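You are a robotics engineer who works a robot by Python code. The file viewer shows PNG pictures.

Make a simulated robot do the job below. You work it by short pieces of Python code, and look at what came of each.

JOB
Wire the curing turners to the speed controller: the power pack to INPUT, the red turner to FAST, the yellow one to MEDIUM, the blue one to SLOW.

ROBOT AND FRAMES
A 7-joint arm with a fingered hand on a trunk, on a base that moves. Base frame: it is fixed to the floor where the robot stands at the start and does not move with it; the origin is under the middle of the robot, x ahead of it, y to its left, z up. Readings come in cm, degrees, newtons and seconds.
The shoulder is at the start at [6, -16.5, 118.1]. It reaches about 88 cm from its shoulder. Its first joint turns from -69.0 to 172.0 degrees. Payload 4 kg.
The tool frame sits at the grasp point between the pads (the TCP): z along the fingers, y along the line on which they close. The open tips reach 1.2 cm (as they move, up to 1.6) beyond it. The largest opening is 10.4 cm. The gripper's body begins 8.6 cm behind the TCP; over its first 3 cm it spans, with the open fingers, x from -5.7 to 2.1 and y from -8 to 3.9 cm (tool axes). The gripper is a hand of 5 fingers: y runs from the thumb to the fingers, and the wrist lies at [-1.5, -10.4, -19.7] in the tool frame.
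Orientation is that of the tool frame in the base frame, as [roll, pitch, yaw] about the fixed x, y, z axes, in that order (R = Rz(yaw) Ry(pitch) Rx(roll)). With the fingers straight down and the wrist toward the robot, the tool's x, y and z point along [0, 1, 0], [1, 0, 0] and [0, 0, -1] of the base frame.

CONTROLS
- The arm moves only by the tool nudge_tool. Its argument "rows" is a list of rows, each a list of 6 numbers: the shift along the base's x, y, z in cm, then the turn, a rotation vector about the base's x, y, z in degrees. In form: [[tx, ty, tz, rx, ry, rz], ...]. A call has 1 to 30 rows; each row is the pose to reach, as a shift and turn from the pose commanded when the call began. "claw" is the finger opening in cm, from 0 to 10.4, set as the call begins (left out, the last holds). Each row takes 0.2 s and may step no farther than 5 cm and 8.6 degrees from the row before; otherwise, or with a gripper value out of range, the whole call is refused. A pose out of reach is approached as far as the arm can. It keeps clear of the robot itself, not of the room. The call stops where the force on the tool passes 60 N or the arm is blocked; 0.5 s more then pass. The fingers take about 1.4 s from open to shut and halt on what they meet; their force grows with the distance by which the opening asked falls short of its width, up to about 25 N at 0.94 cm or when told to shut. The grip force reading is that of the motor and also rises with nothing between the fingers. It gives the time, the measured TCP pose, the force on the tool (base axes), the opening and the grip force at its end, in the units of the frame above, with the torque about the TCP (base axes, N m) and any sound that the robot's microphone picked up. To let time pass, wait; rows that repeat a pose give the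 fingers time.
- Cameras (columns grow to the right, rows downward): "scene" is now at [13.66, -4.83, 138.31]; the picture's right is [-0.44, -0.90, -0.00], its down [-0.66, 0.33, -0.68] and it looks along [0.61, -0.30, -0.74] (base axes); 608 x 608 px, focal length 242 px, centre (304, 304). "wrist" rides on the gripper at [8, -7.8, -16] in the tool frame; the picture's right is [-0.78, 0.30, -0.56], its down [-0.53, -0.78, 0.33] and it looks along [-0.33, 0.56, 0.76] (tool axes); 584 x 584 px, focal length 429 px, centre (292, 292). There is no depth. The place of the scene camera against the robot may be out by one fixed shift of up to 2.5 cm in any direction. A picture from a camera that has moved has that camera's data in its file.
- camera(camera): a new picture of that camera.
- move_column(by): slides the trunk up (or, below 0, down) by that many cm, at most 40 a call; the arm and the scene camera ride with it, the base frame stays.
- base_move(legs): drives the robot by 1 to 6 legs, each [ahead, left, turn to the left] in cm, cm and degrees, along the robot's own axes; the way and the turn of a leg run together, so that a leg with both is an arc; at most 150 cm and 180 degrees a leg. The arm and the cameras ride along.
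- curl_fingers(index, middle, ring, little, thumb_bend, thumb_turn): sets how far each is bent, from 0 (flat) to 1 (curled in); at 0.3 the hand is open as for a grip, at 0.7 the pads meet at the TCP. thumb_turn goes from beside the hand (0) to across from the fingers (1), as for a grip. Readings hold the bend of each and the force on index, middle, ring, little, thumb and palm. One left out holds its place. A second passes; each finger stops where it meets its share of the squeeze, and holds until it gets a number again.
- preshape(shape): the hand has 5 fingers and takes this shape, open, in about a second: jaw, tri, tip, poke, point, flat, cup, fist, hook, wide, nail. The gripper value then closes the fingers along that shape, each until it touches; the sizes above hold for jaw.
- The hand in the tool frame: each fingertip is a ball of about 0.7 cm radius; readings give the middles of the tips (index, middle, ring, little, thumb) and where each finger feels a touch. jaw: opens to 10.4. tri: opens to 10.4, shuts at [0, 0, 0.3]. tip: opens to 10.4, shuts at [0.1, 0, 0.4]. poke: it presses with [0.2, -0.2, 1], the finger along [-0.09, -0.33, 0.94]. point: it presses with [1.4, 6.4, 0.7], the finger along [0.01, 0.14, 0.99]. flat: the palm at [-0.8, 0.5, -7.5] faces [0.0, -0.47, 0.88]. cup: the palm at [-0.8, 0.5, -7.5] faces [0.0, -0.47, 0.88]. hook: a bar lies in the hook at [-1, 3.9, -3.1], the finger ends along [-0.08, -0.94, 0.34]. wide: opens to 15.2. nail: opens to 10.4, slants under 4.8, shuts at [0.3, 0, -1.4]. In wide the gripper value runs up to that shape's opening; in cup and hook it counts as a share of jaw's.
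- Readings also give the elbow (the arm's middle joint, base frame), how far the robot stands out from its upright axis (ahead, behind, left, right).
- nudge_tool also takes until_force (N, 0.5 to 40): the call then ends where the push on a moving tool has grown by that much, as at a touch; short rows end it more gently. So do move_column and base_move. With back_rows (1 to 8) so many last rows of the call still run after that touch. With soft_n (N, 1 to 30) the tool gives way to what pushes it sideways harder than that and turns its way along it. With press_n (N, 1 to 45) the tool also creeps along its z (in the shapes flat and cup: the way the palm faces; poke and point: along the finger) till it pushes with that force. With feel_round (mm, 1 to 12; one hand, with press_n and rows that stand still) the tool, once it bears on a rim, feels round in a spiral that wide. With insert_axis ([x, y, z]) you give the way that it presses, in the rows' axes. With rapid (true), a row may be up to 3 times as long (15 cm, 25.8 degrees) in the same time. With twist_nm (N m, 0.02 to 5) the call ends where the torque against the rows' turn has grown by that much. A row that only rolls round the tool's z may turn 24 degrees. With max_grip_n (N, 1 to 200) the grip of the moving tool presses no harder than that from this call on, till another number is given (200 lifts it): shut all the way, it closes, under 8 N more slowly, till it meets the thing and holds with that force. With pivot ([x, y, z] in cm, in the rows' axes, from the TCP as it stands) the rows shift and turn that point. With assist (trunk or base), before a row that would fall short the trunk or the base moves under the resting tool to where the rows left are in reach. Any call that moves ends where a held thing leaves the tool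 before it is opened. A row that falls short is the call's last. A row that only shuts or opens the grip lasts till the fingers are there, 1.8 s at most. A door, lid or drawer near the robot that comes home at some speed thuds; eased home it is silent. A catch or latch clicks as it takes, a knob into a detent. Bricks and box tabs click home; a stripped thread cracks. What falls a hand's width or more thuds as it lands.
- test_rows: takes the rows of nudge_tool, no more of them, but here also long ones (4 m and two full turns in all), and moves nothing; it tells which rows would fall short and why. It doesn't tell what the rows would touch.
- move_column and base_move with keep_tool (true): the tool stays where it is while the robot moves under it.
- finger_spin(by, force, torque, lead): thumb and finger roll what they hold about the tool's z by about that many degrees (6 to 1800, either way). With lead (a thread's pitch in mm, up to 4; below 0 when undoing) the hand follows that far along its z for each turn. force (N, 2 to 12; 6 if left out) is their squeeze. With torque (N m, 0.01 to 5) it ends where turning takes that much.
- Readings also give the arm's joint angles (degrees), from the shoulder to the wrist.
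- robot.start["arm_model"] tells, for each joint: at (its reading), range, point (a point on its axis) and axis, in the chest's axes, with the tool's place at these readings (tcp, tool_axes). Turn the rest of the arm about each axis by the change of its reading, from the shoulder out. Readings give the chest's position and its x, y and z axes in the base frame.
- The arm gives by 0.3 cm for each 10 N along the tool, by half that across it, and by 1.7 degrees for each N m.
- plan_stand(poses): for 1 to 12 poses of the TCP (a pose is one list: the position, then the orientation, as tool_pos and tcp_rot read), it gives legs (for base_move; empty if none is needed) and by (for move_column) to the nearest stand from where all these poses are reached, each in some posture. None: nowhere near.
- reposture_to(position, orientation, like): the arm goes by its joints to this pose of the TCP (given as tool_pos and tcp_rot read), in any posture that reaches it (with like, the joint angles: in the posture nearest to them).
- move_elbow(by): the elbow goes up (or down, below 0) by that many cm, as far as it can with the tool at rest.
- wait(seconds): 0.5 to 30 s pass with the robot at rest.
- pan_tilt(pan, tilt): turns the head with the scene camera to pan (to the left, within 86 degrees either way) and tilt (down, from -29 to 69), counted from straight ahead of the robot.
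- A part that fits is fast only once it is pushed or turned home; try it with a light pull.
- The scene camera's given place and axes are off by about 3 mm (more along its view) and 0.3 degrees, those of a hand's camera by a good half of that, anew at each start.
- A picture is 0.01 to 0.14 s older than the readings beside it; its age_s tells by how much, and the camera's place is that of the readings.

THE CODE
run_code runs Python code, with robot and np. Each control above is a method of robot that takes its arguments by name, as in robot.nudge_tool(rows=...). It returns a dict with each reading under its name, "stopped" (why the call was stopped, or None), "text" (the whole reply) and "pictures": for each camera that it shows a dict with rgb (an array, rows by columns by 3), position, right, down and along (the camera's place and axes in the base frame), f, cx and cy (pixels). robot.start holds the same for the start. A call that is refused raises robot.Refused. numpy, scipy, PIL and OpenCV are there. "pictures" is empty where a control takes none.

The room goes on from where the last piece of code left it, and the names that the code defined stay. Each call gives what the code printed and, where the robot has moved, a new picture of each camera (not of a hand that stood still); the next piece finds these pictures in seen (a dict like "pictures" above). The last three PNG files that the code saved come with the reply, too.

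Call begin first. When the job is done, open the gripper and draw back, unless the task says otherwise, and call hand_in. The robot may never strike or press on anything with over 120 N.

Request:
begin()

```text
The code runs in /workdir/runs/start0.
time: 0.0
tool_pos: [28.71, -48.37, 121.13]
tcp_rot: [-180.0, 0.0, 90.0]
force: [-0.2, 0.2, -0.2]
ft_torque: [0.0, 0.03, 0.0]
opening: 10.35
gripper_force: 0.0
shape: jaw
bend: [0.3, 0.3, 0.3, 0.3, 0.3, 0.97]
finger forces: [0.1, 0.0, 0.0, 0.0, 0.0, 0.1]
fingertips: [[0.6, 5.84, 0.3], [-1.08, 5.81, 0.39], [-2.77, 5.91, -0.07], [-4.35, 5.71, -1.89], [0.07, -5.95, 0.2]]
joint angles: [78.4, 117.2, -40.8, 108.4, 110.0, -87.3, -0.3]
elbow: [-7.72, -47.18, 122.46]
trunk travel left (down, up): [-67.6, 23.4]
robot x, y, heading: [0.09, 0.21, -0.1]
stands out: [36.3, 24.0, 24.0, 55.6]
chest position: [-0.07, -0.42, 118.06]
chest axes: [[1.0, 0.0, 0.0], [0.0, 1.0, 0.0042], [0.0, -0.0042, 1.0]]
head pan, tilt: [-26.2, 47.2]
at 0 s; pictures: scene, wrist
```

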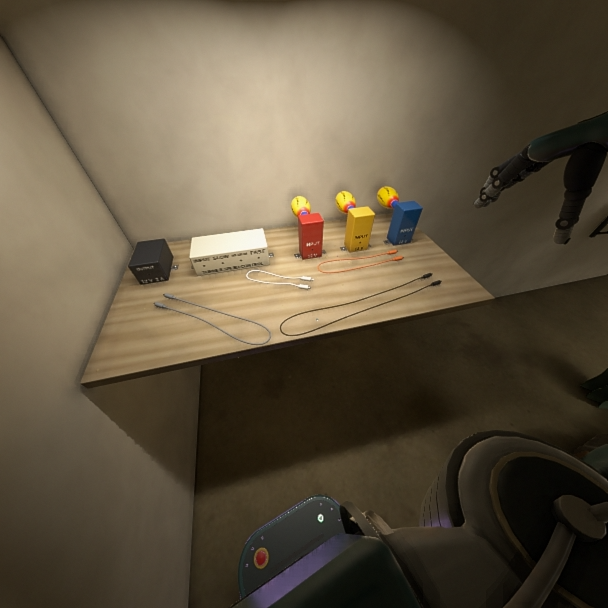

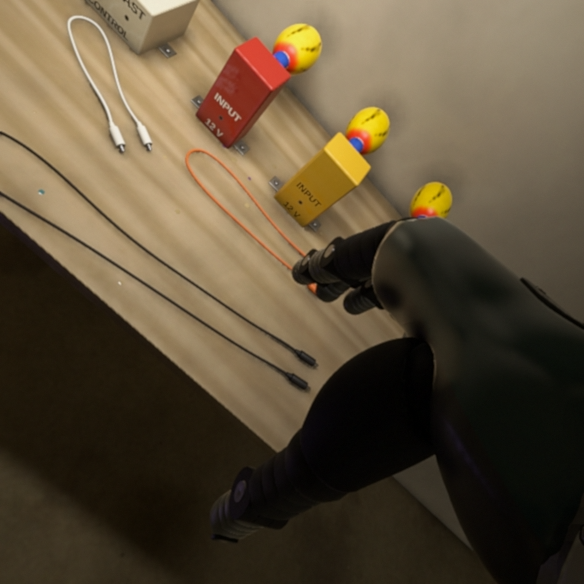

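```python
from PIL import Image
import cv2, json
print(robot.start.keys())
for k,v in robot.start.items():
    if k not in('pictures','text'): print(k,v)
for k,p in robot.start['pictures'].items():
    print(k,{a:b for a,b in p.items() if a!='rgb'})
def crop(p,x0,y0,x1,y1,s,name):
    im=Image.fromarray(np.asarray(p['rgb']).astype('uint8')).crop((x0,y0,x1,y1)).resize((int((x1-x0)*s),int((y1-y0)*s)),Image.BICUBIC); im.save(name)
P=robot.start['pictures']
crop(P['scene'],110,170,310,370,5,'a.png')
crop(P['scene'],270,170,470,370,5,'b.png')
crop(P['wrist'],0,0,400,400,2.5,'c.png')
```

```text
dict_keys(['stopped', 'text', 'time', 'tool_pos', 'tcp_rot', 'force', 'ft_torque', 'opening', 'gripper_force', 'shape', 'bend', 'finger forces', 'fingertips', 'joint angles', 'elbow', 'trunk travel left (down, up)', 'robot x, y, heading', 'stands out', 'chest position', 'chest axes', 'head pan, tilt', 'pictures', 'arm_model'])
stopped None
time 0.0
tool_pos [28.71, -48.37, 121.13]
tcp_rot [-180.0, 0.0, 90.0]
force [-0.2, 0.2, -0.2]
ft_torque [0.0, 0.03, 0.0]
opening 10.35
gripper_force 0.0
shape jaw
bend [0.3, 0.3, 0.3, 0.3, 0.3, 0.97]
finger forces [0.1, 0.0, 0.0, 0.0, 0.0, 0.1]
fingertips [[0.6, 5.84, 0.3], [-1.08, 5.81, 0.39], [-2.77, 5.91, -0.07], [-4.35, 5.71, -1.89], [0.07, -5.95, 0.2]]
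joint angles [78.4, 117.2, -40.8, 108.4, 110.0, -87.3, -0.3]
elbow [-7.72, -47.18, 122.46]
trunk travel left (down, up) [-67.6, 23.4]
robot x, y, heading [0.09, 0.21, -0.1]
stands out [36.3, 24.0, 24.0, 55.6]
chest position [-0.07, -0.42, 118.06]
chest axes [[1.0, 0.0, 0.0], [0.0, 1.0, 0.0042], [0.0, -0.0042, 1.0]]
head pan, tilt [-26.2, 47.2]
arm_model {'at': [78.38, 117.18, -40.84, 108.39, 110.03, -87.25, -0.29], 'range': [[-66.0, 170.0], [-23.0, 147.0], [-147.0, 147.0], [2.0, 144.0], [-164.0, 164.0], [-115.0, 115.0], [-172.0, 172.0]], 'point': [[6.0, -9.01, 0.03], [6.0, -16.01, 0.06], [1.44, -25.08, 1.03], [-7.77, -46.83, 4.56], [0.3, -48.71, 10.9], [18.29, -48.72, 23.15], [21.6, -48.76, 18.76]], 'axis': [[0.0, -1.0, 0.0042], [-0.2014, -0.0041, -0.9795], [-0.4474, -0.8892, 0.0957], [-0.5274, 0.3487, 0.7747], [0.8265, -0.0005, 0.5629], [-0.0041, -1.0, 0.0053], [0.6019, -0.0067, -0.7985]], 'slides': [False, False, False, False, False, False, False], 'tcp': [28.73, -47.39, 3.42], 'tool_axes': [[0.0, 1.0, -0.0084], [1.0, 0.0, 0.0001], [0.0001, -0.0084, -1.0]]}
scene {'position': array([ 13.66,  -4.83, 138.31]), 'right': array([-0.4408, -0.8976, -0.0037]), 'down': array([-0.6587,  0.3263, -0.678 ]), 'along': array([ 0.6098, -0.2964, -0.7351]), 'f': 242.2, 'cx': 304.0, 'cy': 304.0, 'age_s': 0.031}
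wrist {'position': array([ 21.04, -40.39, 137.07]), 'right': array([ 0.2957, -0.775 ,  0.5584]), 'down': array([-0.7766, -0.5354, -0.3319]), 'along': array([ 0.5562, -0.3356, -0.7603]), 'f': 429.2, 'cx': 292.0, 'cy': 292.0, 'age_s': 0.024}
at 0 s; pictures: a.png, b.png, c.png
```

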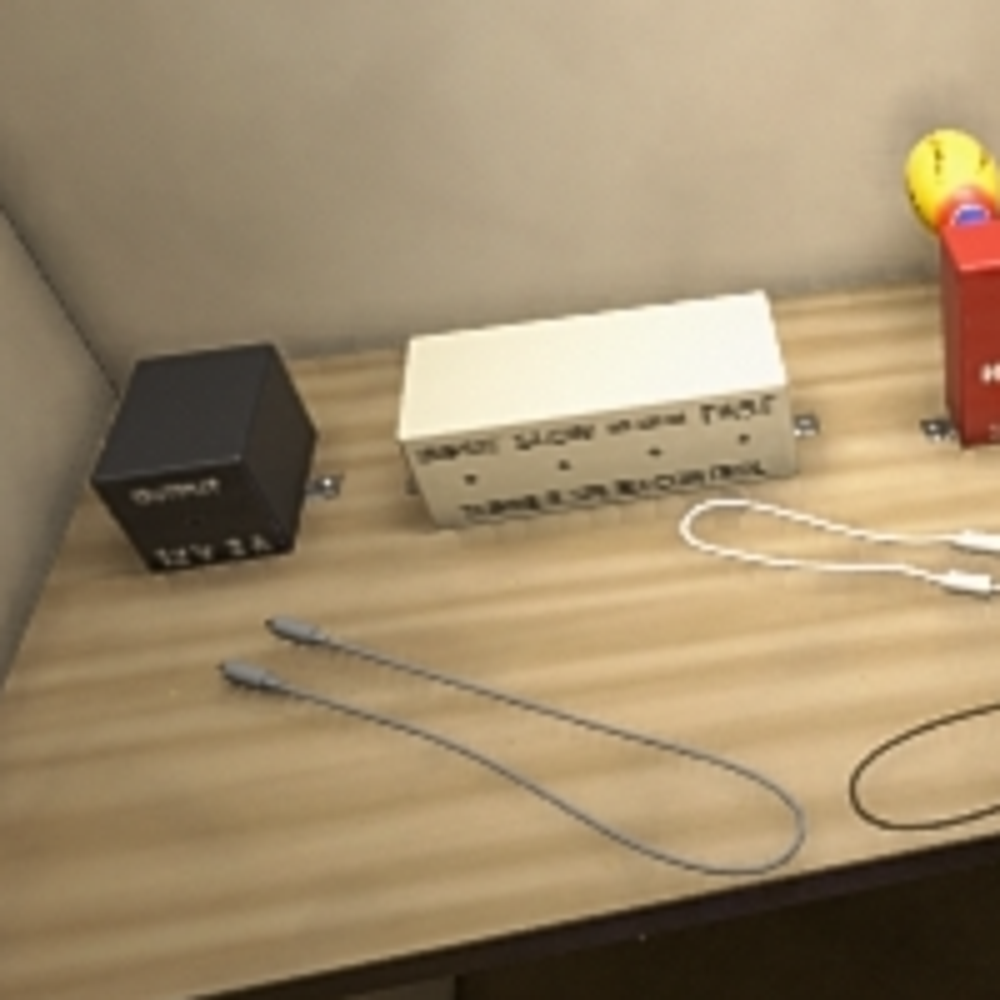

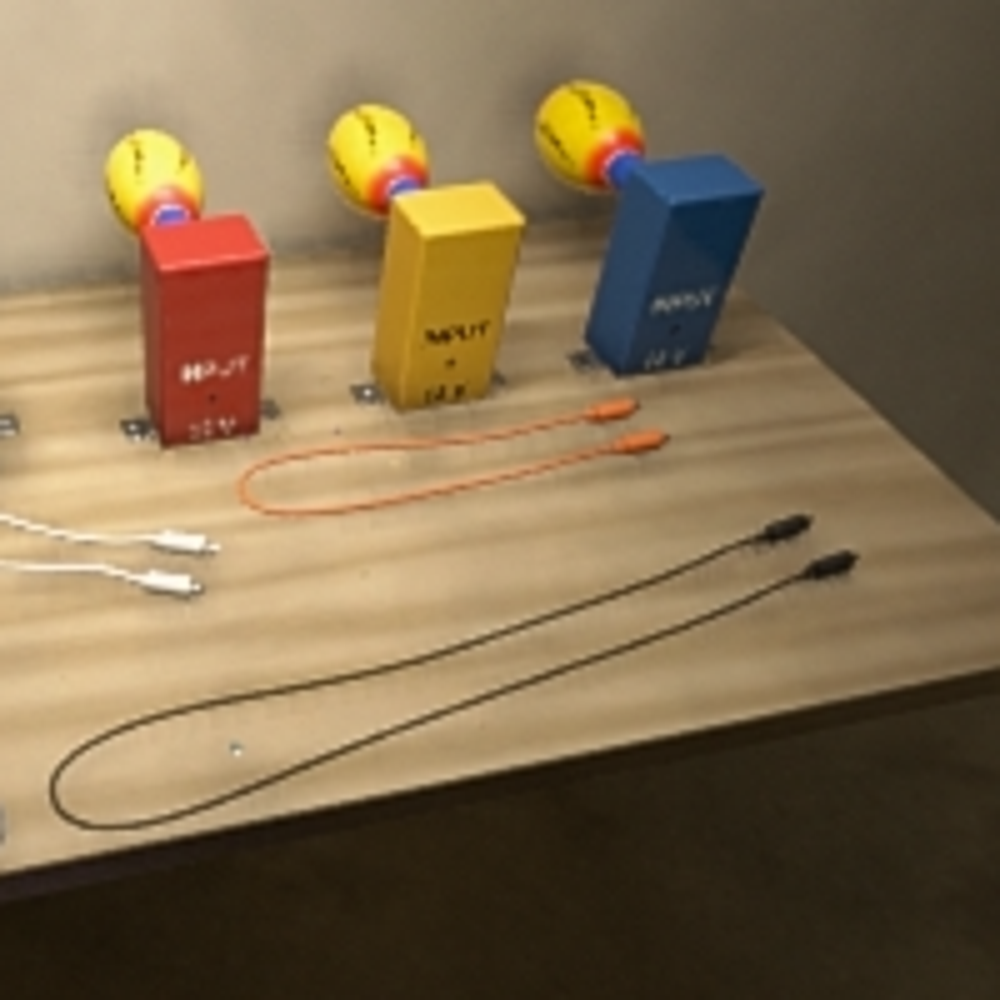

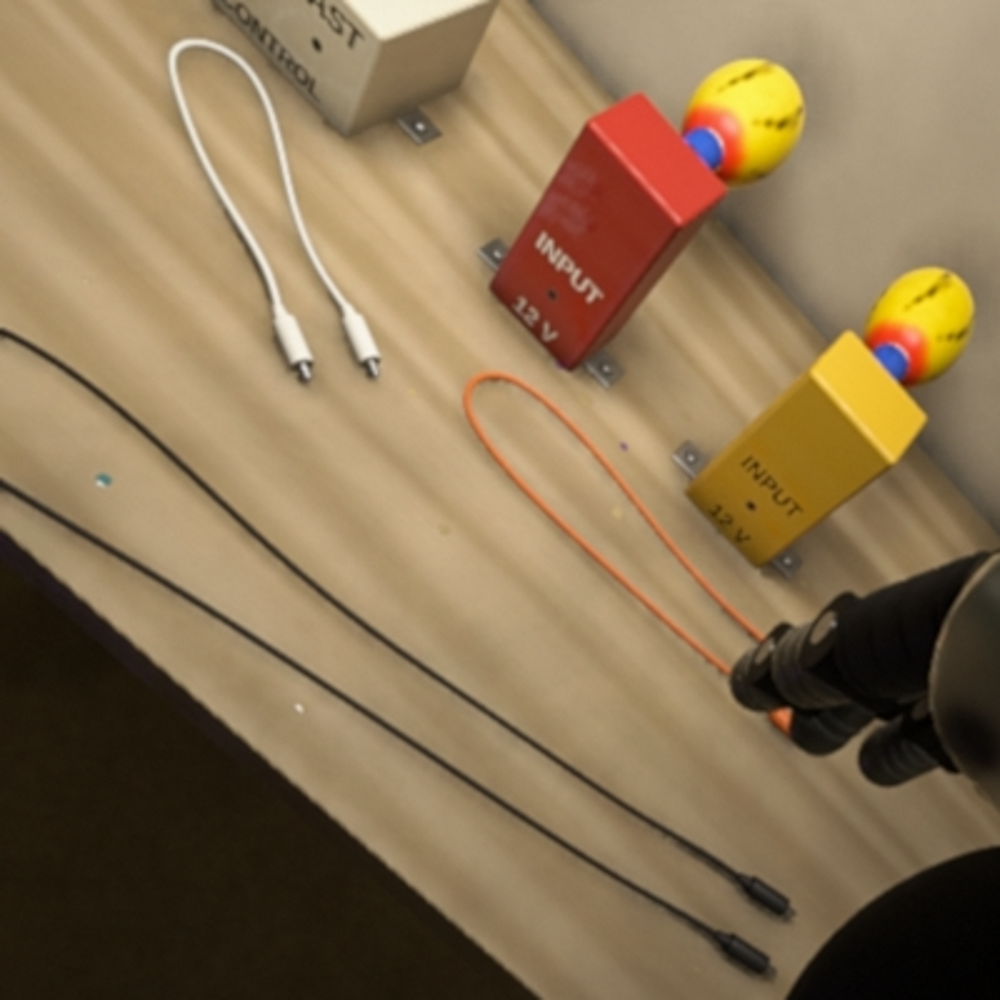

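```python
from scipy.spatial.transform import Rotation as Rot
np.set_printoptions(precision=2,suppress=True,linewidth=150)
def ray(p,u,v):
    d=np.array(p['along'])+np.array(p['right'])*(u-p['cx'])/p['f']+np.array(p['down'])*(v-p['cy'])/p['f']
    return np.array(p['position'],float),d/np.linalg.norm(d)
def tri(obs):
    A=np.zeros((3,3));b=np.zeros(3);R=[ray(*o) for o in obs]
    for o,d in R:
        M=np.eye(3)-np.outer(d,d);A+=M;b+=M@o
    x=np.linalg.solve(A,b)
    return x,[round(float(np.linalg.norm(np.cross(x-o,d))),2) for o,d in R]
def onz(p,u,v,z):
    o,d=ray(p,u,v);return o+d*(z-o[2])/d[2]
def proj(p,X):
    d=np.array(X)-np.array(p['position']);z=d@np.array(p['along'])
    return np.array([p['cx']+p['f']*(d@np.array(p['right']))/z,p['cy']+p['f']*(d@np.array(p['down']))/z])
S=P['scene'];W=P['wrist']
for n,a,b in [('red',(312.6,249.6),(220.8,117.6)),('yel',(360.2,242.6),(300.4,202)),('fast',(258.6,258),(126.8,17.6)),
 ('wtip1',(270+218/5,170+548/5),(150,149)),('wtip2',(270+203/5,170+589/5),(122,151)),('btip1',(270+812/5,170+519/5),(317,365)),('btip2',(270+858/5,170+557/5),(309,389)),
 ('spot',(270+236/5,170+748/5),(41.2,192)),('redscrew',(270+135/5,170+428/5),(199,101)),('yelscrew',(270+366/5,170+393/5),(276,183))]:
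    print(n,*tri([(S,*a),(W,*b)]))
```

```text
red [ 77.87 -39.65  87.68] [0.16, 0.16]
yel [ 74.43 -57.89  87.25] [0.19, 0.19]
fast [ 81.74 -20.68  87.81] [0.05, 0.05]
wtip1 [ 66.33 -34.12  84.69] [0.21, 0.21]
wtip2 [ 63.19 -31.45  84.61] [0.32, 0.32]
btip1 [ 51.3  -72.29  84.07] [0.39, 0.39]
btip2 [ 47.11 -72.19  83.99] [0.42, 0.42]
spot [ 51.24 -27.51  83.81] [0.37, 0.37]
redscrew [ 81.91 -35.25  83.91] [0.11, 0.11]
yelscrew [ 78.5  -53.55  83.41] [0.2, 0.2]
at 0 s; pictures: none, as the robot has not moved
```

```python
ZT=83.7
for n,uv in dict(tFL=(81,384),tFR=(495,298),tBR=(413,223),tBL=(134,247),pk_fl=(140,284),pk_fr=(169,280.5),ct_fl=(197.5,276),ct_fr=(269.5,265),red_fl=(302.5,259.5),red_fr=(321.5,256.5),yel_fl=(350,252),yel_fr=(368,249),blu_fl=(393.5,245),blu_fr=(410.5,242.6),
  g1=(163,294.5),g2=(154,303.5),gloop=(269,340),wloop=(246,274),oloop=(318,267),o1=(398,250.6),o2=(404,257),bloop=(280,330),wallfloor=(192,560)).items():
    print(n,onz(S,*uv,ZT))
for n,uv in dict(pk=(149,274.5),inp=(204,266),slow=(223,263),med=(241,260.5),fast=(258.6,258),red=(312.6,249.6),yel=(360.2,242.6),blu=(405,236)).items():
    print(n,onz(S,*uv,87.5))
# rectified top view
def topview(p,z,x0,x1,y0,y1,s,name=None):
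    xs=np.arange(x1,x0,-1/s);ys=np.arange(y1,y0,-1/s)
    X,Y=np.meshgrid(xs,ys,indexing='ij')
    D=np.stack([X,Y,np.full_like(X,z)],-1)-np.array(p['position'])
    zz=D@np.array(p['along']);u=p['cx']+p['f']*(D@np.array(p['right']))/zz;v=p['cy']+p['f']*(D@np.array(p['down']))/zz
    u[zz<=0]=-10
    im=cv2.remap(np.asarray(p['rgb']).astype('uint8'),(u-0.5).astype('f4'),(v-0.5).astype('f4'),cv2.INTER_CUBIC)
    if name: Image.fromarray(im).save(name)
    return im
topview(S,ZT,30,110,-100,50,7,'a.png');
```

```text
tFL [59.27 31.62 83.7 ]
tFR [ 34.75 -81.48  83.7 ]
tBR [ 81.3 -91.5  83.7]
tBL [116.05  19.65  83.7 ]
pk_fl [91.36 18.13 83.7 ]
pk_fr [88.91  9.27 83.7 ]
ct_fl [87.    0.22 83.7 ]
ct_fr [ 81.65 -24.14  83.7 ]
red_fl [ 79.28 -36.21  83.7 ]
red_fr [ 77.76 -43.38  83.7 ]
yel_fl [ 75.42 -54.51  83.7 ]
yel_fr [ 73.97 -61.84  83.7 ]
blu_fl [ 71.72 -72.47  83.7 ]
blu_fr [ 70.02 -79.64  83.7 ]
g1 [82.64 11.66 83.7 ]
g2 [79.67 14.5  83.7 ]
gloop [ 51.29 -12.56  83.7 ]
wloop [ 80.59 -15.07  83.7 ]
oloop [ 72.87 -39.25  83.7 ]
o1 [ 67.98 -71.5   83.7 ]
o2 [ 63.81 -70.75  83.7 ]
bloop [ 53.07 -16.49  83.7 ]
wallfloor [18.08 12.63 83.7 ]
pk [89.63 13.79 87.5 ]
inp [86.18 -2.97 87.5 ]
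slow [84.96 -9.05 87.5 ]
med [ 83.59 -14.91  87.5 ]
fast [ 82.25 -20.78  87.5 ]
red [ 78.34 -39.83  87.5 ]
yel [ 74.42 -57.74  87.5 ]
blu [ 70.48 -75.73  87.5 ]
at 0 s; pictures: a.png
```

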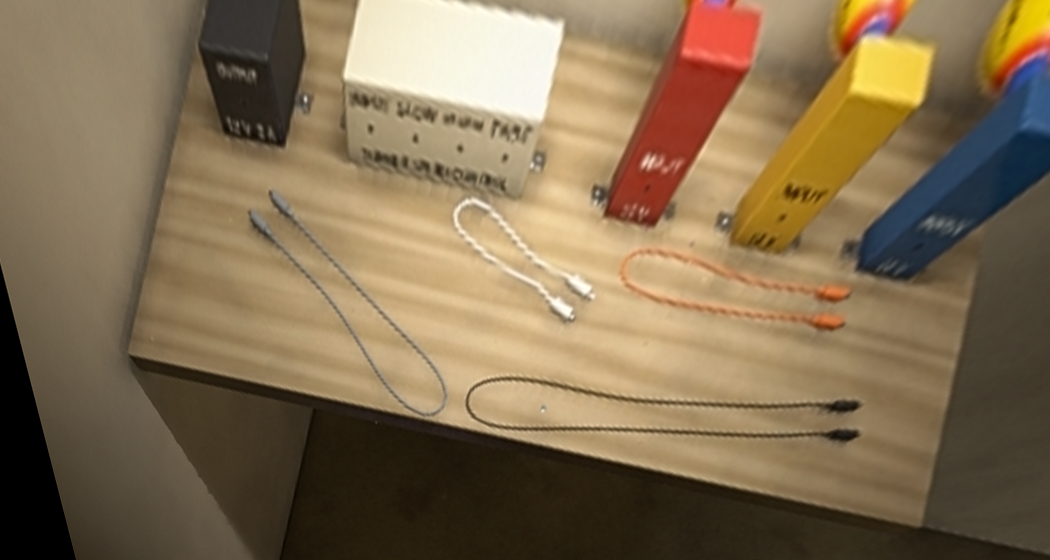

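```python
def show(r,keys=('stopped','time','tool_pos','tcp_rot','force','ft_torque','opening','gripper_force')):
    print({k:r.get(k) for k in keys})
r=robot.pan_tilt(pan=-70,tilt=25)
for sh in ['tri','tip','nail']:
    r=robot.preshape(shape=sh); print(sh,r['bend'],r['fingertips'])
    for c in [3,1.2]:
        r=robot.nudge_tool(rows=[[0]*6]*3,claw=c); print('  ',c,r['opening'],r['bend'],r['fingertips'])
print(r['text'])
```

```text
tri [0.31, 0.3, 0.94, 0.93, 0.3, 0.97] [[0.88, 5.81, 0.28], [-0.93, 5.9, 0.33], [-2.48, -0.7, -5.32], [-3.65, -0.83, -5.65], [0.07, -5.95, 0.2]]
   3 3.13 [0.59, 0.59, 0.95, 0.96, 0.58, 1.0] [[0.87, 2.2, 0.38], [-0.94, 2.2, 0.4], [-2.53, -0.64, -5.63], [-3.61, -0.81, -6.13], [-0.02, -2.28, 0.35]]
   1.2 1.22 [0.65, 0.66, 0.95, 0.96, 0.65, 1.0] [[0.88, 1.34, 0.48], [-0.9, 1.28, 0.39], [-2.52, -0.71, -5.46], [-3.61, -0.81, -6.13], [-0.07, -1.43, 0.32]]
tip [0.31, 0.91, 0.95, 0.96, 0.34, 0.98] [[0.12, 5.75, 0.27], [-0.85, -0.54, -4.36], [-2.52, -0.71, -5.46], [-3.61, -0.81, -6.13], [0.03, -5.77, 0.23]]
   3 3.06 [0.59, 0.93, 0.95, 0.96, 0.58, 1.0] [[0.06, 2.19, 0.42], [-0.9, -0.47, -4.74], [-2.52, -0.71, -5.46], [-3.79, -0.77, -6.21], [0.01, -2.31, 0.24]]
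   1.2 1.19 [0.65, 0.93, 0.95, 0.96, 0.66, 1.0] [[0.15, 1.12, 0.41], [-0.9, -0.47, -4.74], [-2.52, -0.71, -5.46], [-3.59, -0.77, -6.21], [0.02, -1.4, 0.34]]
nail [0.3, 0.93, 0.95, 0.96, 0.33, 0.97] [[0.01, 5.8, 0.25], [-0.9, -0.47, -4.74], [-2.52, -0.71, -5.46], [-3.59, -0.77, -6.21], [0.04, -5.87, 0.17]]
   3 3.03 [0.7, 0.93, 0.95, 0.96, 0.5, 1.0] [[0.17, 2.26, -1.43], [-0.9, -0.47, -4.74], [-2.52, -0.71, -5.46], [-3.67, -0.83, -6.15], [0.24, -2.29, -1.44]]
   1.2 1.15 [0.73, 0.93, 0.95, 0.96, 0.5, 1.0] [[0.26, 1.24, -1.31], [-0.9, -0.47, -4.74], [-2.47, -0.77, -5.53], [-3.59, -0.78, -6.26], [0.3, -1.42, -1.52]]
time: 16.1
tool_pos: [28.79, -48.22, 121.13]
tcp_rot: [-180.0, -0.1, 90.0]
force: [0.3, 0.6, 0.8]
mean force: [-0.14, 0.37, 0.08]
ft_torque: [-0.02, 0.01, 0.0]
opening: 1.15
gripper_force: 0.1
shape: nail
bend: [0.73, 0.93, 0.95, 0.96, 0.5, 1.0]
finger forces: [0.1, 0.1, 0.0, 0.1, 0.0, 0.0]
fingertips: [[0.26, 1.24, -1.31], [-0.9, -0.47, -4.74], [-2.47, -0.77, -5.53], [-3.59, -0.78, -6.26], [0.3, -1.42, -1.52]]
joint angles: [78.3, 117.1, -40.7, 108.5, 110.0, -87.3, -0.1]
elbow: [-7.68, -47.75, 122.43]
joints allow a turn about the tool's z of: [190.0, -140.0]
trunk travel left (down, up): [-67.6, 23.4]
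robot x, y, heading: [0.09, 0.21, -0.1]
stands out: [34.4, 24.0, 24.0, 55.6]
chest position: [-0.07, -0.43, 118.06]
chest axes: [[1.0, 0.0, 0.0], [0.0, 1.0, 0.0042], [0.0, -0.0042, 1.0]]
head pan, tilt: [-69.9, 25.0]
at 16 s; pictures: scene, wrist
```

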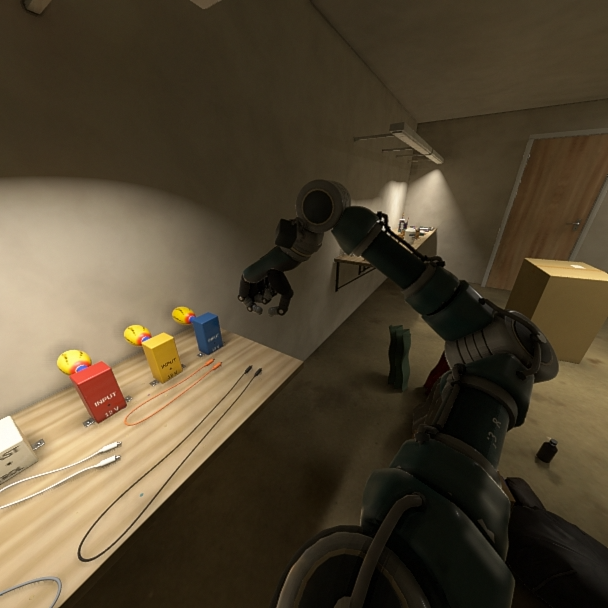

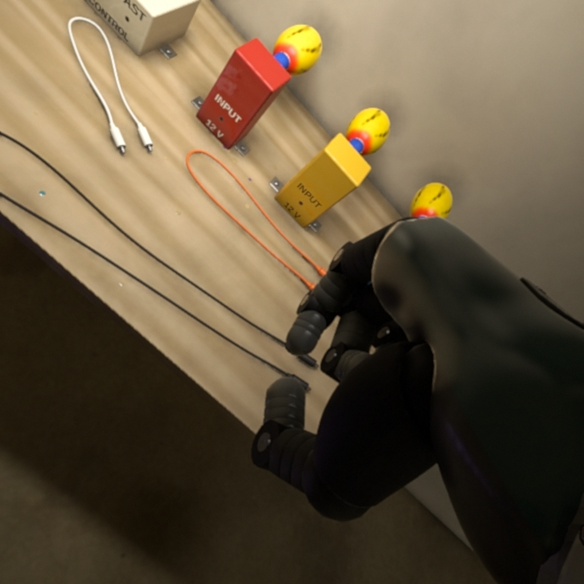

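```python
ims=[]
for pan,tilt in [(-10,55),(50,45),(-60,55)]:
    r=robot.pan_tilt(pan=pan,tilt=tilt); p=robot.camera(camera='scene')['pictures']['scene']; ims.append(p)
Image.fromarray(np.hstack([p['rgb'] for p in ims]).astype('uint8')).save('a.png')
r=robot.pan_tilt(pan=-12,tilt=45)
```

```text
at 23 s; pictures: scene, wrist, a.png
```

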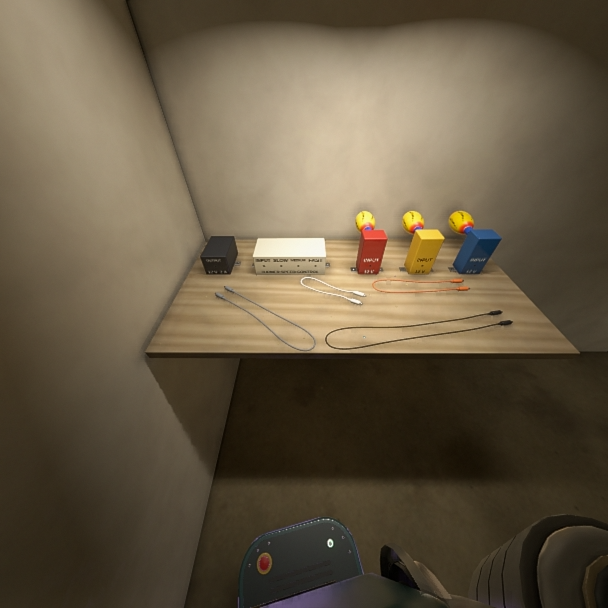

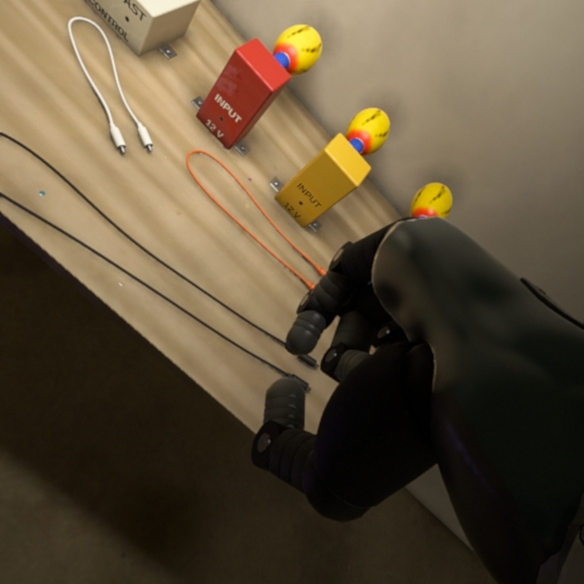

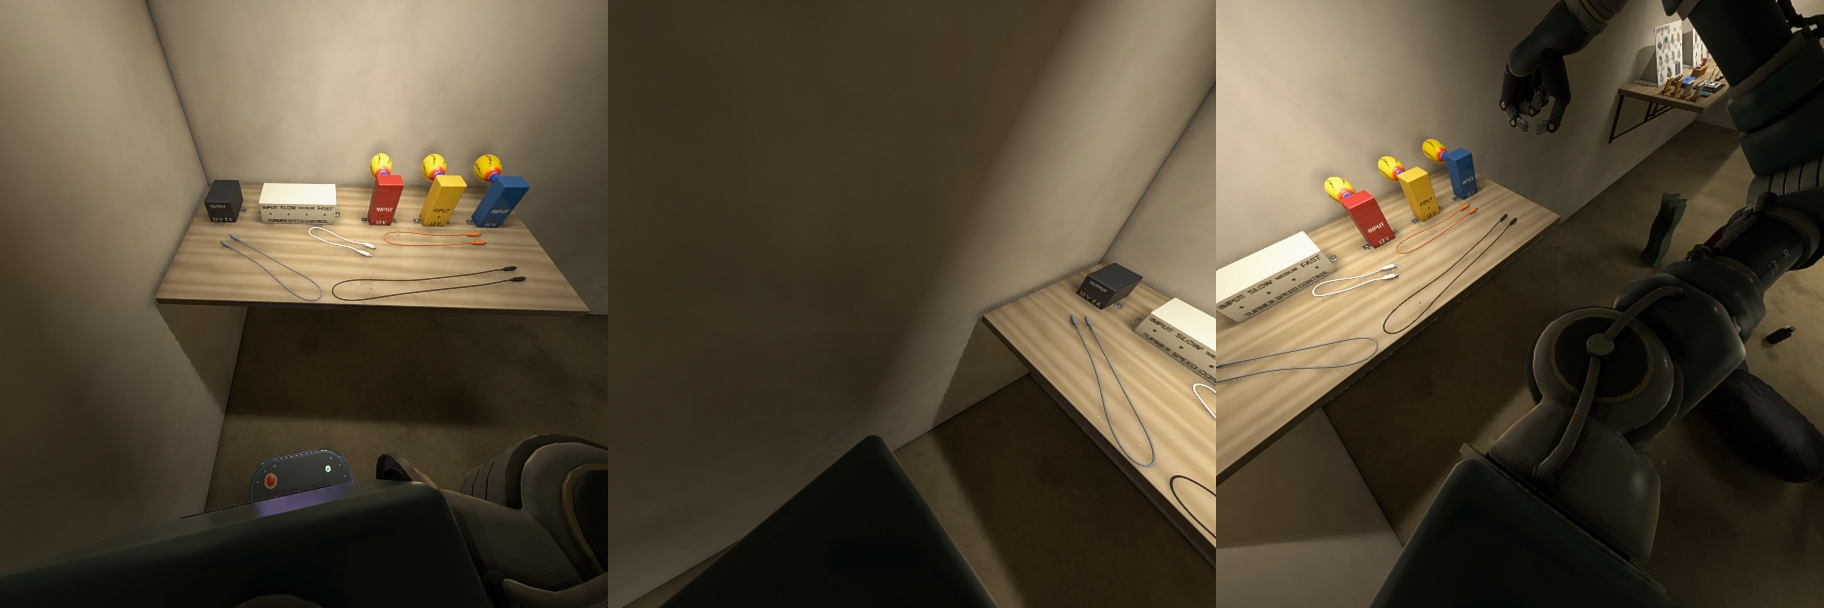

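```python
import time
TA=np.radians(-12.2)
RT=Rot.from_euler('z',TA).as_matrix()   # table->base
def T2B(p): return RT@np.array(p,float)
def B2T(p): return RT.T@np.array(p,float)
last={}
def upd(r):
    global last
    if 'tool_pos' in r: last=r
    return r
def pose(r=None):
    r=r or last
    return np.array(r['tool_pos'],float),Rot.from_euler('xyz',r['tcp_rot'],degrees=True).as_matrix()
def st(r=None):
    r=r or last
    p,R=pose(r)
    print('t',r['time'],'stop',r['stopped'],'| T',B2T(p),'| F_T',B2T(r.get('mean force',r['force'])),'| open',r['opening'],'gf',r['gripper_force'],'| q',r['joint angles'],'| elbowT',B2T(r['elbow']), '| snd',[l for l in r['text'].split('\n') if 'sound' in l.lower() or 'click' in l.lower()])
r=upd(robot.preshape(shape='tip'))
r=upd(robot.nudge_tool(rows=[[0]*6]*3,claw=1.2))
r=upd(robot.base_move(legs=[[0,0,-12.1]]));st()
print(r['text'])
r=upd(robot.pan_tilt(pan=-10,tilt=40))
```

```text
t 27.7 stop None | T [ 28.86 -48.26 121.1 ] | F_T [-0.07 -0.63 -0.2 ] | open 1.12 gf 0.1 | q [78.3, 117.1, -40.7, 108.5, 110.1, -87.3, -0.1] | elbowT [ -7.58 -47.46 122.65] | snd []
time: 27.7
tool_pos: [18.01, -53.27, 121.1]
tcp_rot: [180.0, 0.0, 77.9]
force: [-0.2, -0.6, -0.2]
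ft_torque: [-0.03, 0.01, -0.03]
opening: 1.12
gripper_force: 0.1
shape: tip
bend: [0.65, 0.93, 0.95, 0.96, 0.66, 1.0]
finger forces: [0.0, 0.0, 0.1, 0.0, 0.0, 0.0]
fingertips: [[0.07, 1.34, 0.39], [-0.9, -0.47, -4.74], [-2.57, -0.68, -5.51], [-3.59, -0.78, -6.26], [-0.02, -1.48, 0.25]]
joint angles: [78.3, 117.1, -40.7, 108.5, 110.1, -87.3, -0.1]
elbow: [-17.44, -44.79, 122.65]
trunk travel left (down, up): [-67.6, 23.4]
robot x, y, heading: [0.08, -0.02, -12.3]
stands out: [33.0, 24.0, 24.0, 55.5]
chest position: [-0.11, -0.42, 118.06]
chest axes: [[0.9775, -0.2109, -0.0004], [0.2109, 0.9775, 0.0041], [-0.0005, -0.0041, 1.0]]
head pan, tilt: [-12.0, 45.0]
at 29 s; pictures: scene, wrist
```

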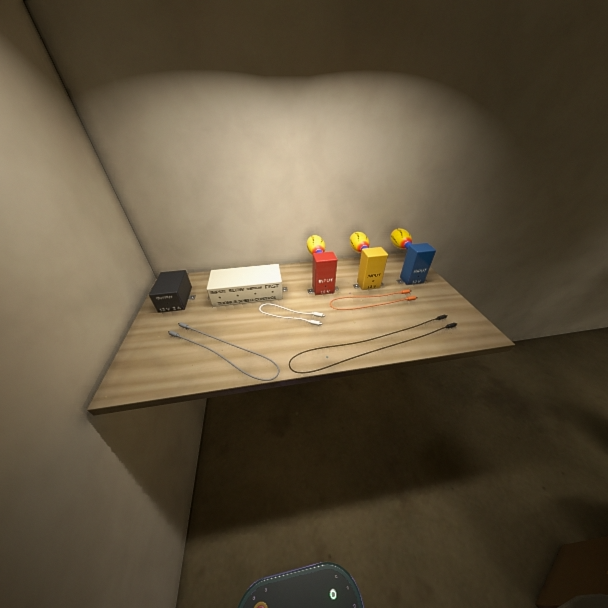

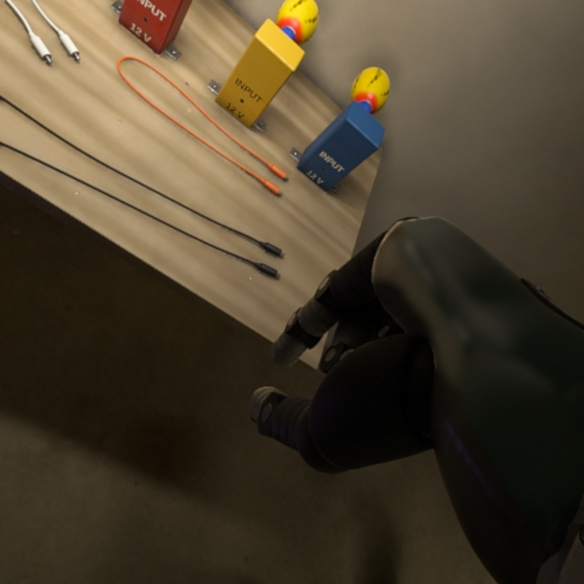

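```python
AM=robot.start['arm_model']
AX=np.array(AM['axis']);AX/=np.linalg.norm(AX,axis=1)[:,None];PT=np.array(AM['point']);Q0=np.array(AM['at']);RNG=np.array(AM['range'])
TCP0=np.array(AM['tcp']);TR0=np.array(AM['tool_axes']).T
def fk(q):
    R=np.eye(3);t=np.zeros(3);pts=[]
    for i in range(7):
        pts.append(R@PT[i]+t)
        Ri=Rot.from_rotvec(AX[i]*np.radians(q[i]-Q0[i])).as_matrix()
        t=t+R@(PT[i]-Ri@PT[i]);R=R@Ri
    return R@TCP0+t,R@TR0,np.array(pts)
def chest(r=None):
    r=r or last
    return np.array(r['chest position']),np.array(r['chest axes']).T
def armT(q=None,r=None):
    r=r or last;q=r['joint angles'] if q is None else q
    c,C=chest(r);p,R,pts=fk(q)
    return B2T(c+C@p),RT.T@C@R,np.array([B2T(c+C@x) for x in pts])
print(armT(),B2T(last['tool_pos']))
def Rg(a,th,roll=0):
    a=np.radians(a);th=np.radians(th)
    d=np.array([np.cos(a),np.sin(a),0]);n=np.array([0,0,-1.])
    x=np.cos(th)*d-np.sin(th)*n;z=np.sin(th)*d+np.cos(th)*n;y=np.cross(z,x)
    return Rot.from_rotvec(d*np.radians(roll)).as_matrix()@np.stack([x,y,z],1)
def poseT(r=None):
    p,R=pose(r);return B2T(p),RT.T@R
def mkrows(p0,R0,way,step=3.0,astep=7.0):
    rows=[];pa,Ra=p0,R0
    for pb,Rb in way:
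        pb=np.array(pb,float);Rb=Ra if Rb is None else Rb
        rv=Rot.from_matrix(Rb@Ra.T).as_rotvec()
        n=max(1,int(np.ceil(max(np.linalg.norm(pb-pa)/step,np.degrees(np.linalg.norm(rv))/astep))))
        for k in range(1,n+1):
            p=pa+(pb-pa)*k/n;R=Rot.from_rotvec(rv*k/n).as_matrix()@Ra
            rows.append((p,R))
        pa,Ra=pb,Rb
    return rows
def torows(ps,p0,R0):
    return [list(map(float,np.r_[RT@(p-p0),RT@np.degrees(Rot.from_matrix(R@R0.T).as_rotvec())])) for p,R in ps]
def go(way,step=3.0,astep=7.0,quiet=False,**kw):
    if isinstance(way,tuple): way=[way]
    p0,R0=poseT();ps=mkrows(p0,R0,way,step,astep)
    while ps:
        ch,ps=ps[:22],ps[22:]
        p0,R0=poseT()
        r=upd(robot.nudge_tool(rows=torows(ch,p0,R0),**kw))
        if r['stopped']: break
    if not quiet: st()
    return r
def test(way):
    if isinstance(way,tuple): way=[way]
    p0,R0=poseT();ps=mkrows(p0,R0,way,15,25)
    return robot.test_rows(rows=torows(ps,p0,R0))['text']
def camT(p):
    q=dict(p)
    for k in('position','right','down','along'): q[k]=RT.T@np.array(p[k],float)
    return q
def snap(c='wrist'):
    r=robot.camera(camera=c);p=camT(r['pictures'][c]);p['tool']=poseT();return p
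r=upd(robot.base_move(legs=[[20,0,0]]));st();print(r['robot x, y, heading'],r['stands out'])
```

```text
(array([ 28.77, -47.76, 121.35]), array([[-0.,  1.,  0.],
       [ 1.,  0., -0.],
       [-0.,  0., -1.]]), array([[  6.01,  -9.5 , 118.04],
       [  6.01, -16.5 , 118.04],
       [  1.47, -25.58, 118.98],
       [ -7.72, -47.35, 122.43],
       [  0.35, -49.22, 128.78],
       [ 18.32, -49.19, 141.06],
       [ 21.63, -49.21, 136.67]])) [ 28.81 -48.4  121.18]
t 30.9 stop None | T [ 48.96 -48.26 121.14] | F_T [-0.01 -0.41 -0.7 ] | open 1.12 gf 0.1 | q [78.3, 117.1, -40.6, 108.5, 110.1, -87.3, -0.1] | elbowT [ 12.31 -47.19 122.41] | snd []
[19.96, -4.4, -12.4] [33.0, 24.0, 24.0, 55.6]
at 31 s; pictures: scene, wrist
```

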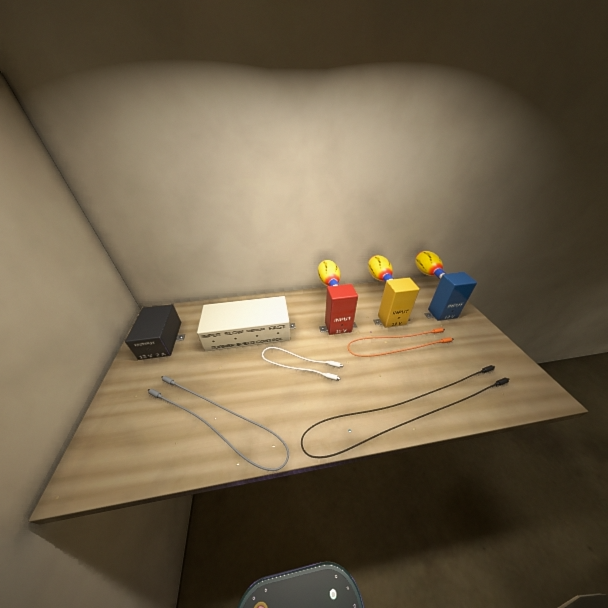

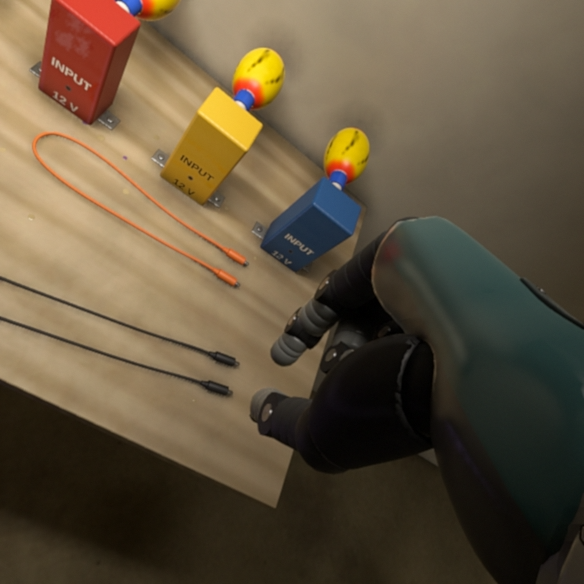

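```python
views=[]
R90=Rg(90,0)
print(test([([66,-62,97],R90)]))
for v in [-62,-45,-28]:
    go(([66,v,97],R90)); views.append(snap())
def save(p,name,s=1.0):
    im=Image.fromarray(np.asarray(p['rgb']).astype('uint8'))
    if s!=1: im=im.resize((int(im.width*s),int(im.height*s)),Image.BICUBIC)
    im.save(name)
for p,n in zip(views,'abc'): save(p,n+'.png',1.7)
```

```text
every row is in reach
fingertips at the last pose, as now bent (base frame): [[52.7, -74.7, 96.6], [50.8, -75.3, 101.7], [50.2, -76.8, 102.5], [49.8, -77.9, 103.2], [50.0, -74.2, 96.7]]
t 33.7 stop None | T [ 66.08 -61.91  97.12] | F_T [ 0.24 -0.15  0.  ] | open 1.12 gf 0.1 | q [70.1, 93.9, -73.7, 74.3, 106.7, -52.4, -24.8] | elbowT [ 25.8  -50.67 118.66] | snd []
t 36.0 stop None | T [ 65.76 -45.12  96.79] | F_T [ 0.28 -0.35  1.1 ] | open 1.12 gf 0.1 | q [65.2, 98.4, -70.4, 109.2, 81.8, -48.2, 16.0] | elbowT [ 23.77 -50.44 119.86] | snd []
t 38.2 stop None | T [ 65.99 -27.88  97.09] | F_T [-0.12  1.51  0.6 ] | open 1.12 gf 0.0 | q [64.4, 84.1, -65.4, 129.3, 59.5, -65.7, 50.6] | elbowT [ 31.41 -50.   116.6 ] | snd []
at 38 s; pictures: scene, wrist, a.png, b.png, c.png
```

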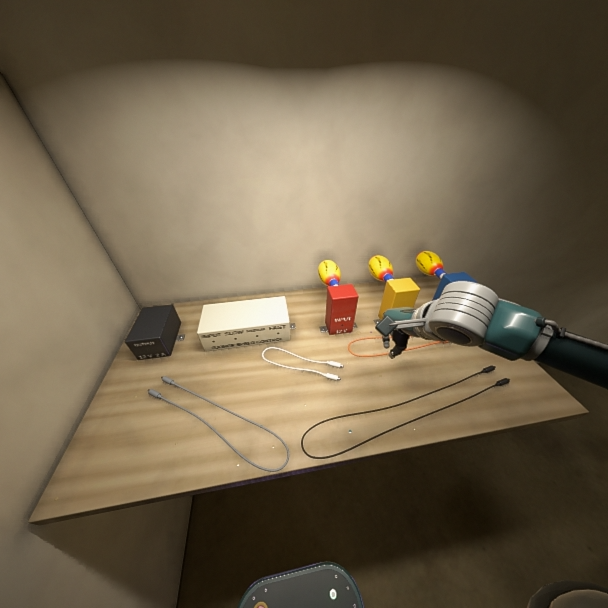

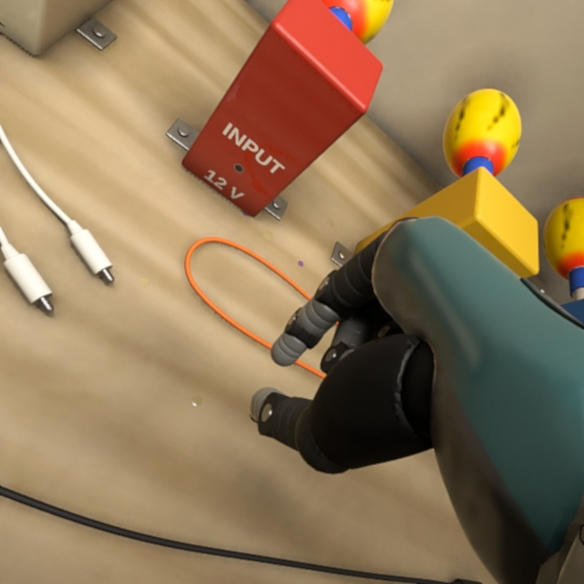

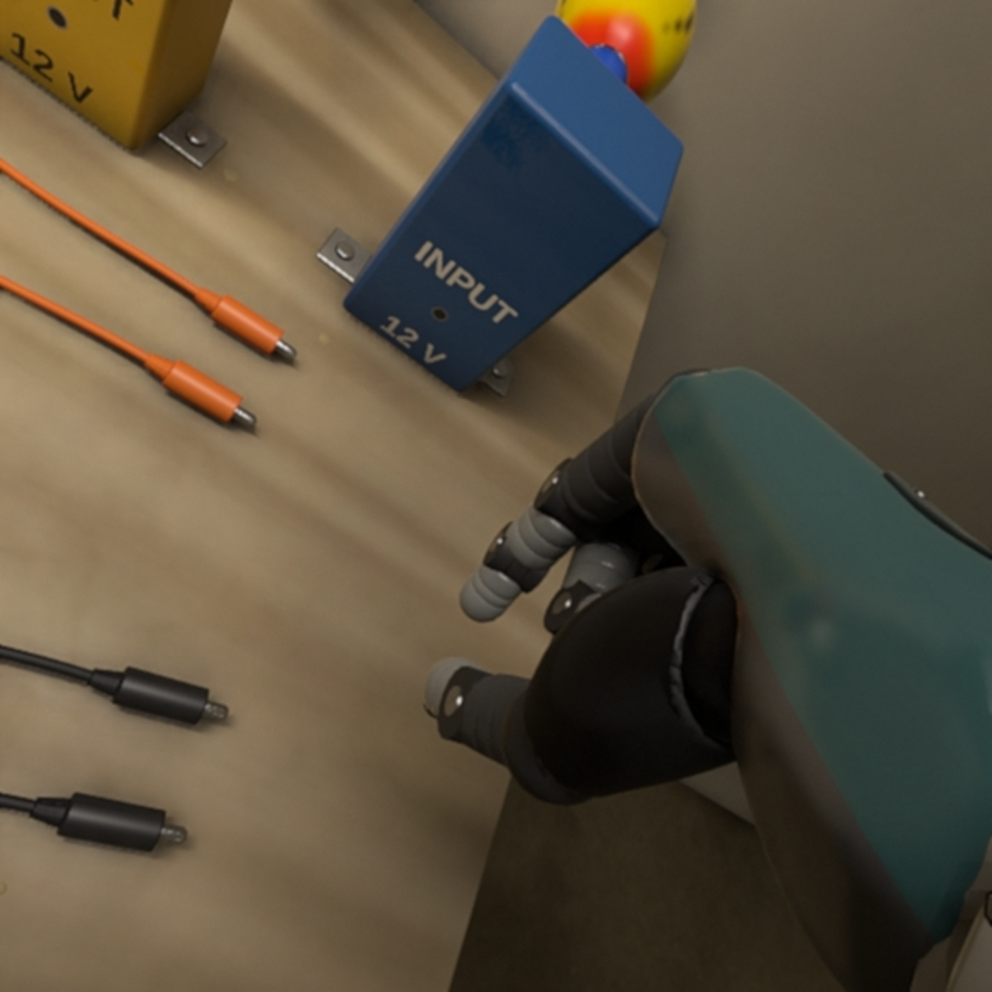

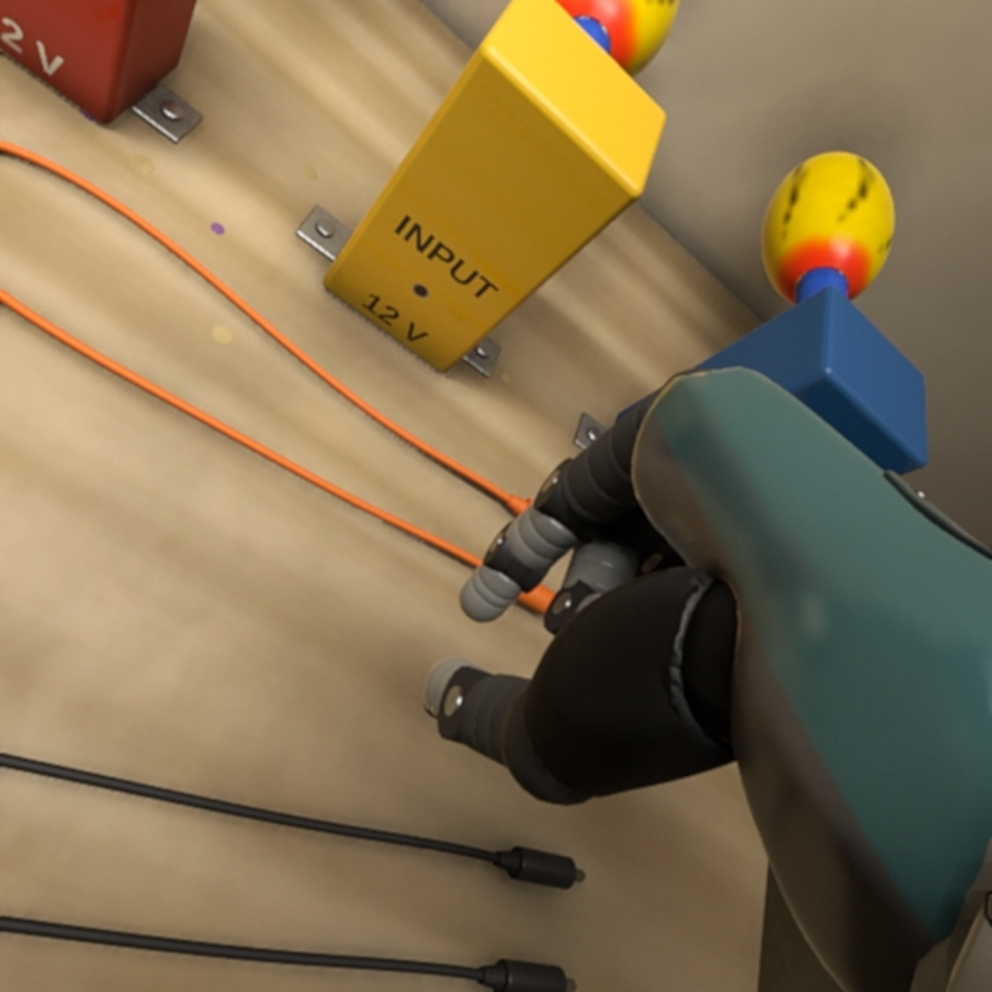

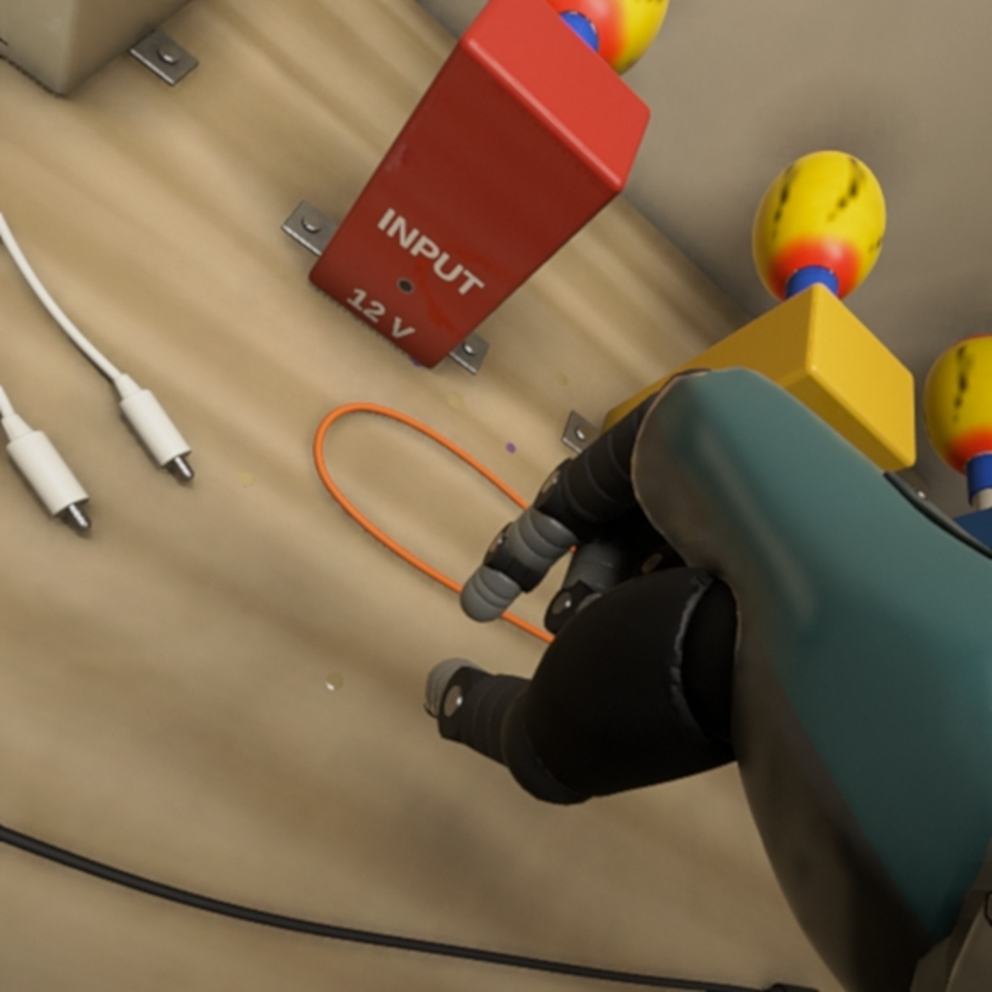

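```python
print(test([([68,22,97],R90)]))
for v in [-12,3,22]:
    go(([68,v,97],R90)); views.append(snap())
for p,n in zip(views[3:],'abc'): save(p,n+'.png',1.7)
```

```text
every row is in reach
fingertips at the last pose, as now bent (base frame): [[72.5, 6.9, 96.6], [70.6, 6.2, 101.7], [70.0, 4.7, 102.5], [69.7, 3.7, 103.2], [69.9, 7.3, 96.7]]
t 39.9 stop None | T [ 68.2  -12.07  96.9 ] | F_T [-0.12 -0.85  0.3 ] | open 1.12 gf 0.0 | q [68.1, 53.8, -68.0, 130.1, 47.4, -89.3, 69.8] | elbowT [ 46.18 -42.73 110.88] | snd []
t 41.5 stop None | T [68.07  3.06 97.19] | F_T [-0.43  1.03 -0.3 ] | open 1.12 gf 0.1 | q [72.4, 25.9, -74.0, 121.0, 42.1, -102.6, 82.4] | elbowT [ 56.16 -29.34 109.19] | snd []
t 43.9 stop None | T [67.64 22.09 96.78] | F_T [0.66 0.25 0.  ] | open 1.12 gf 0.1 | q [84.7, -5.2, -87.3, 93.6, 47.6, -97.8, 94.8] | elbowT [ 59.69 -11.57 114.88] | snd []
at 44 s; pictures: scene, wrist, a.png, b.png, c.png
```

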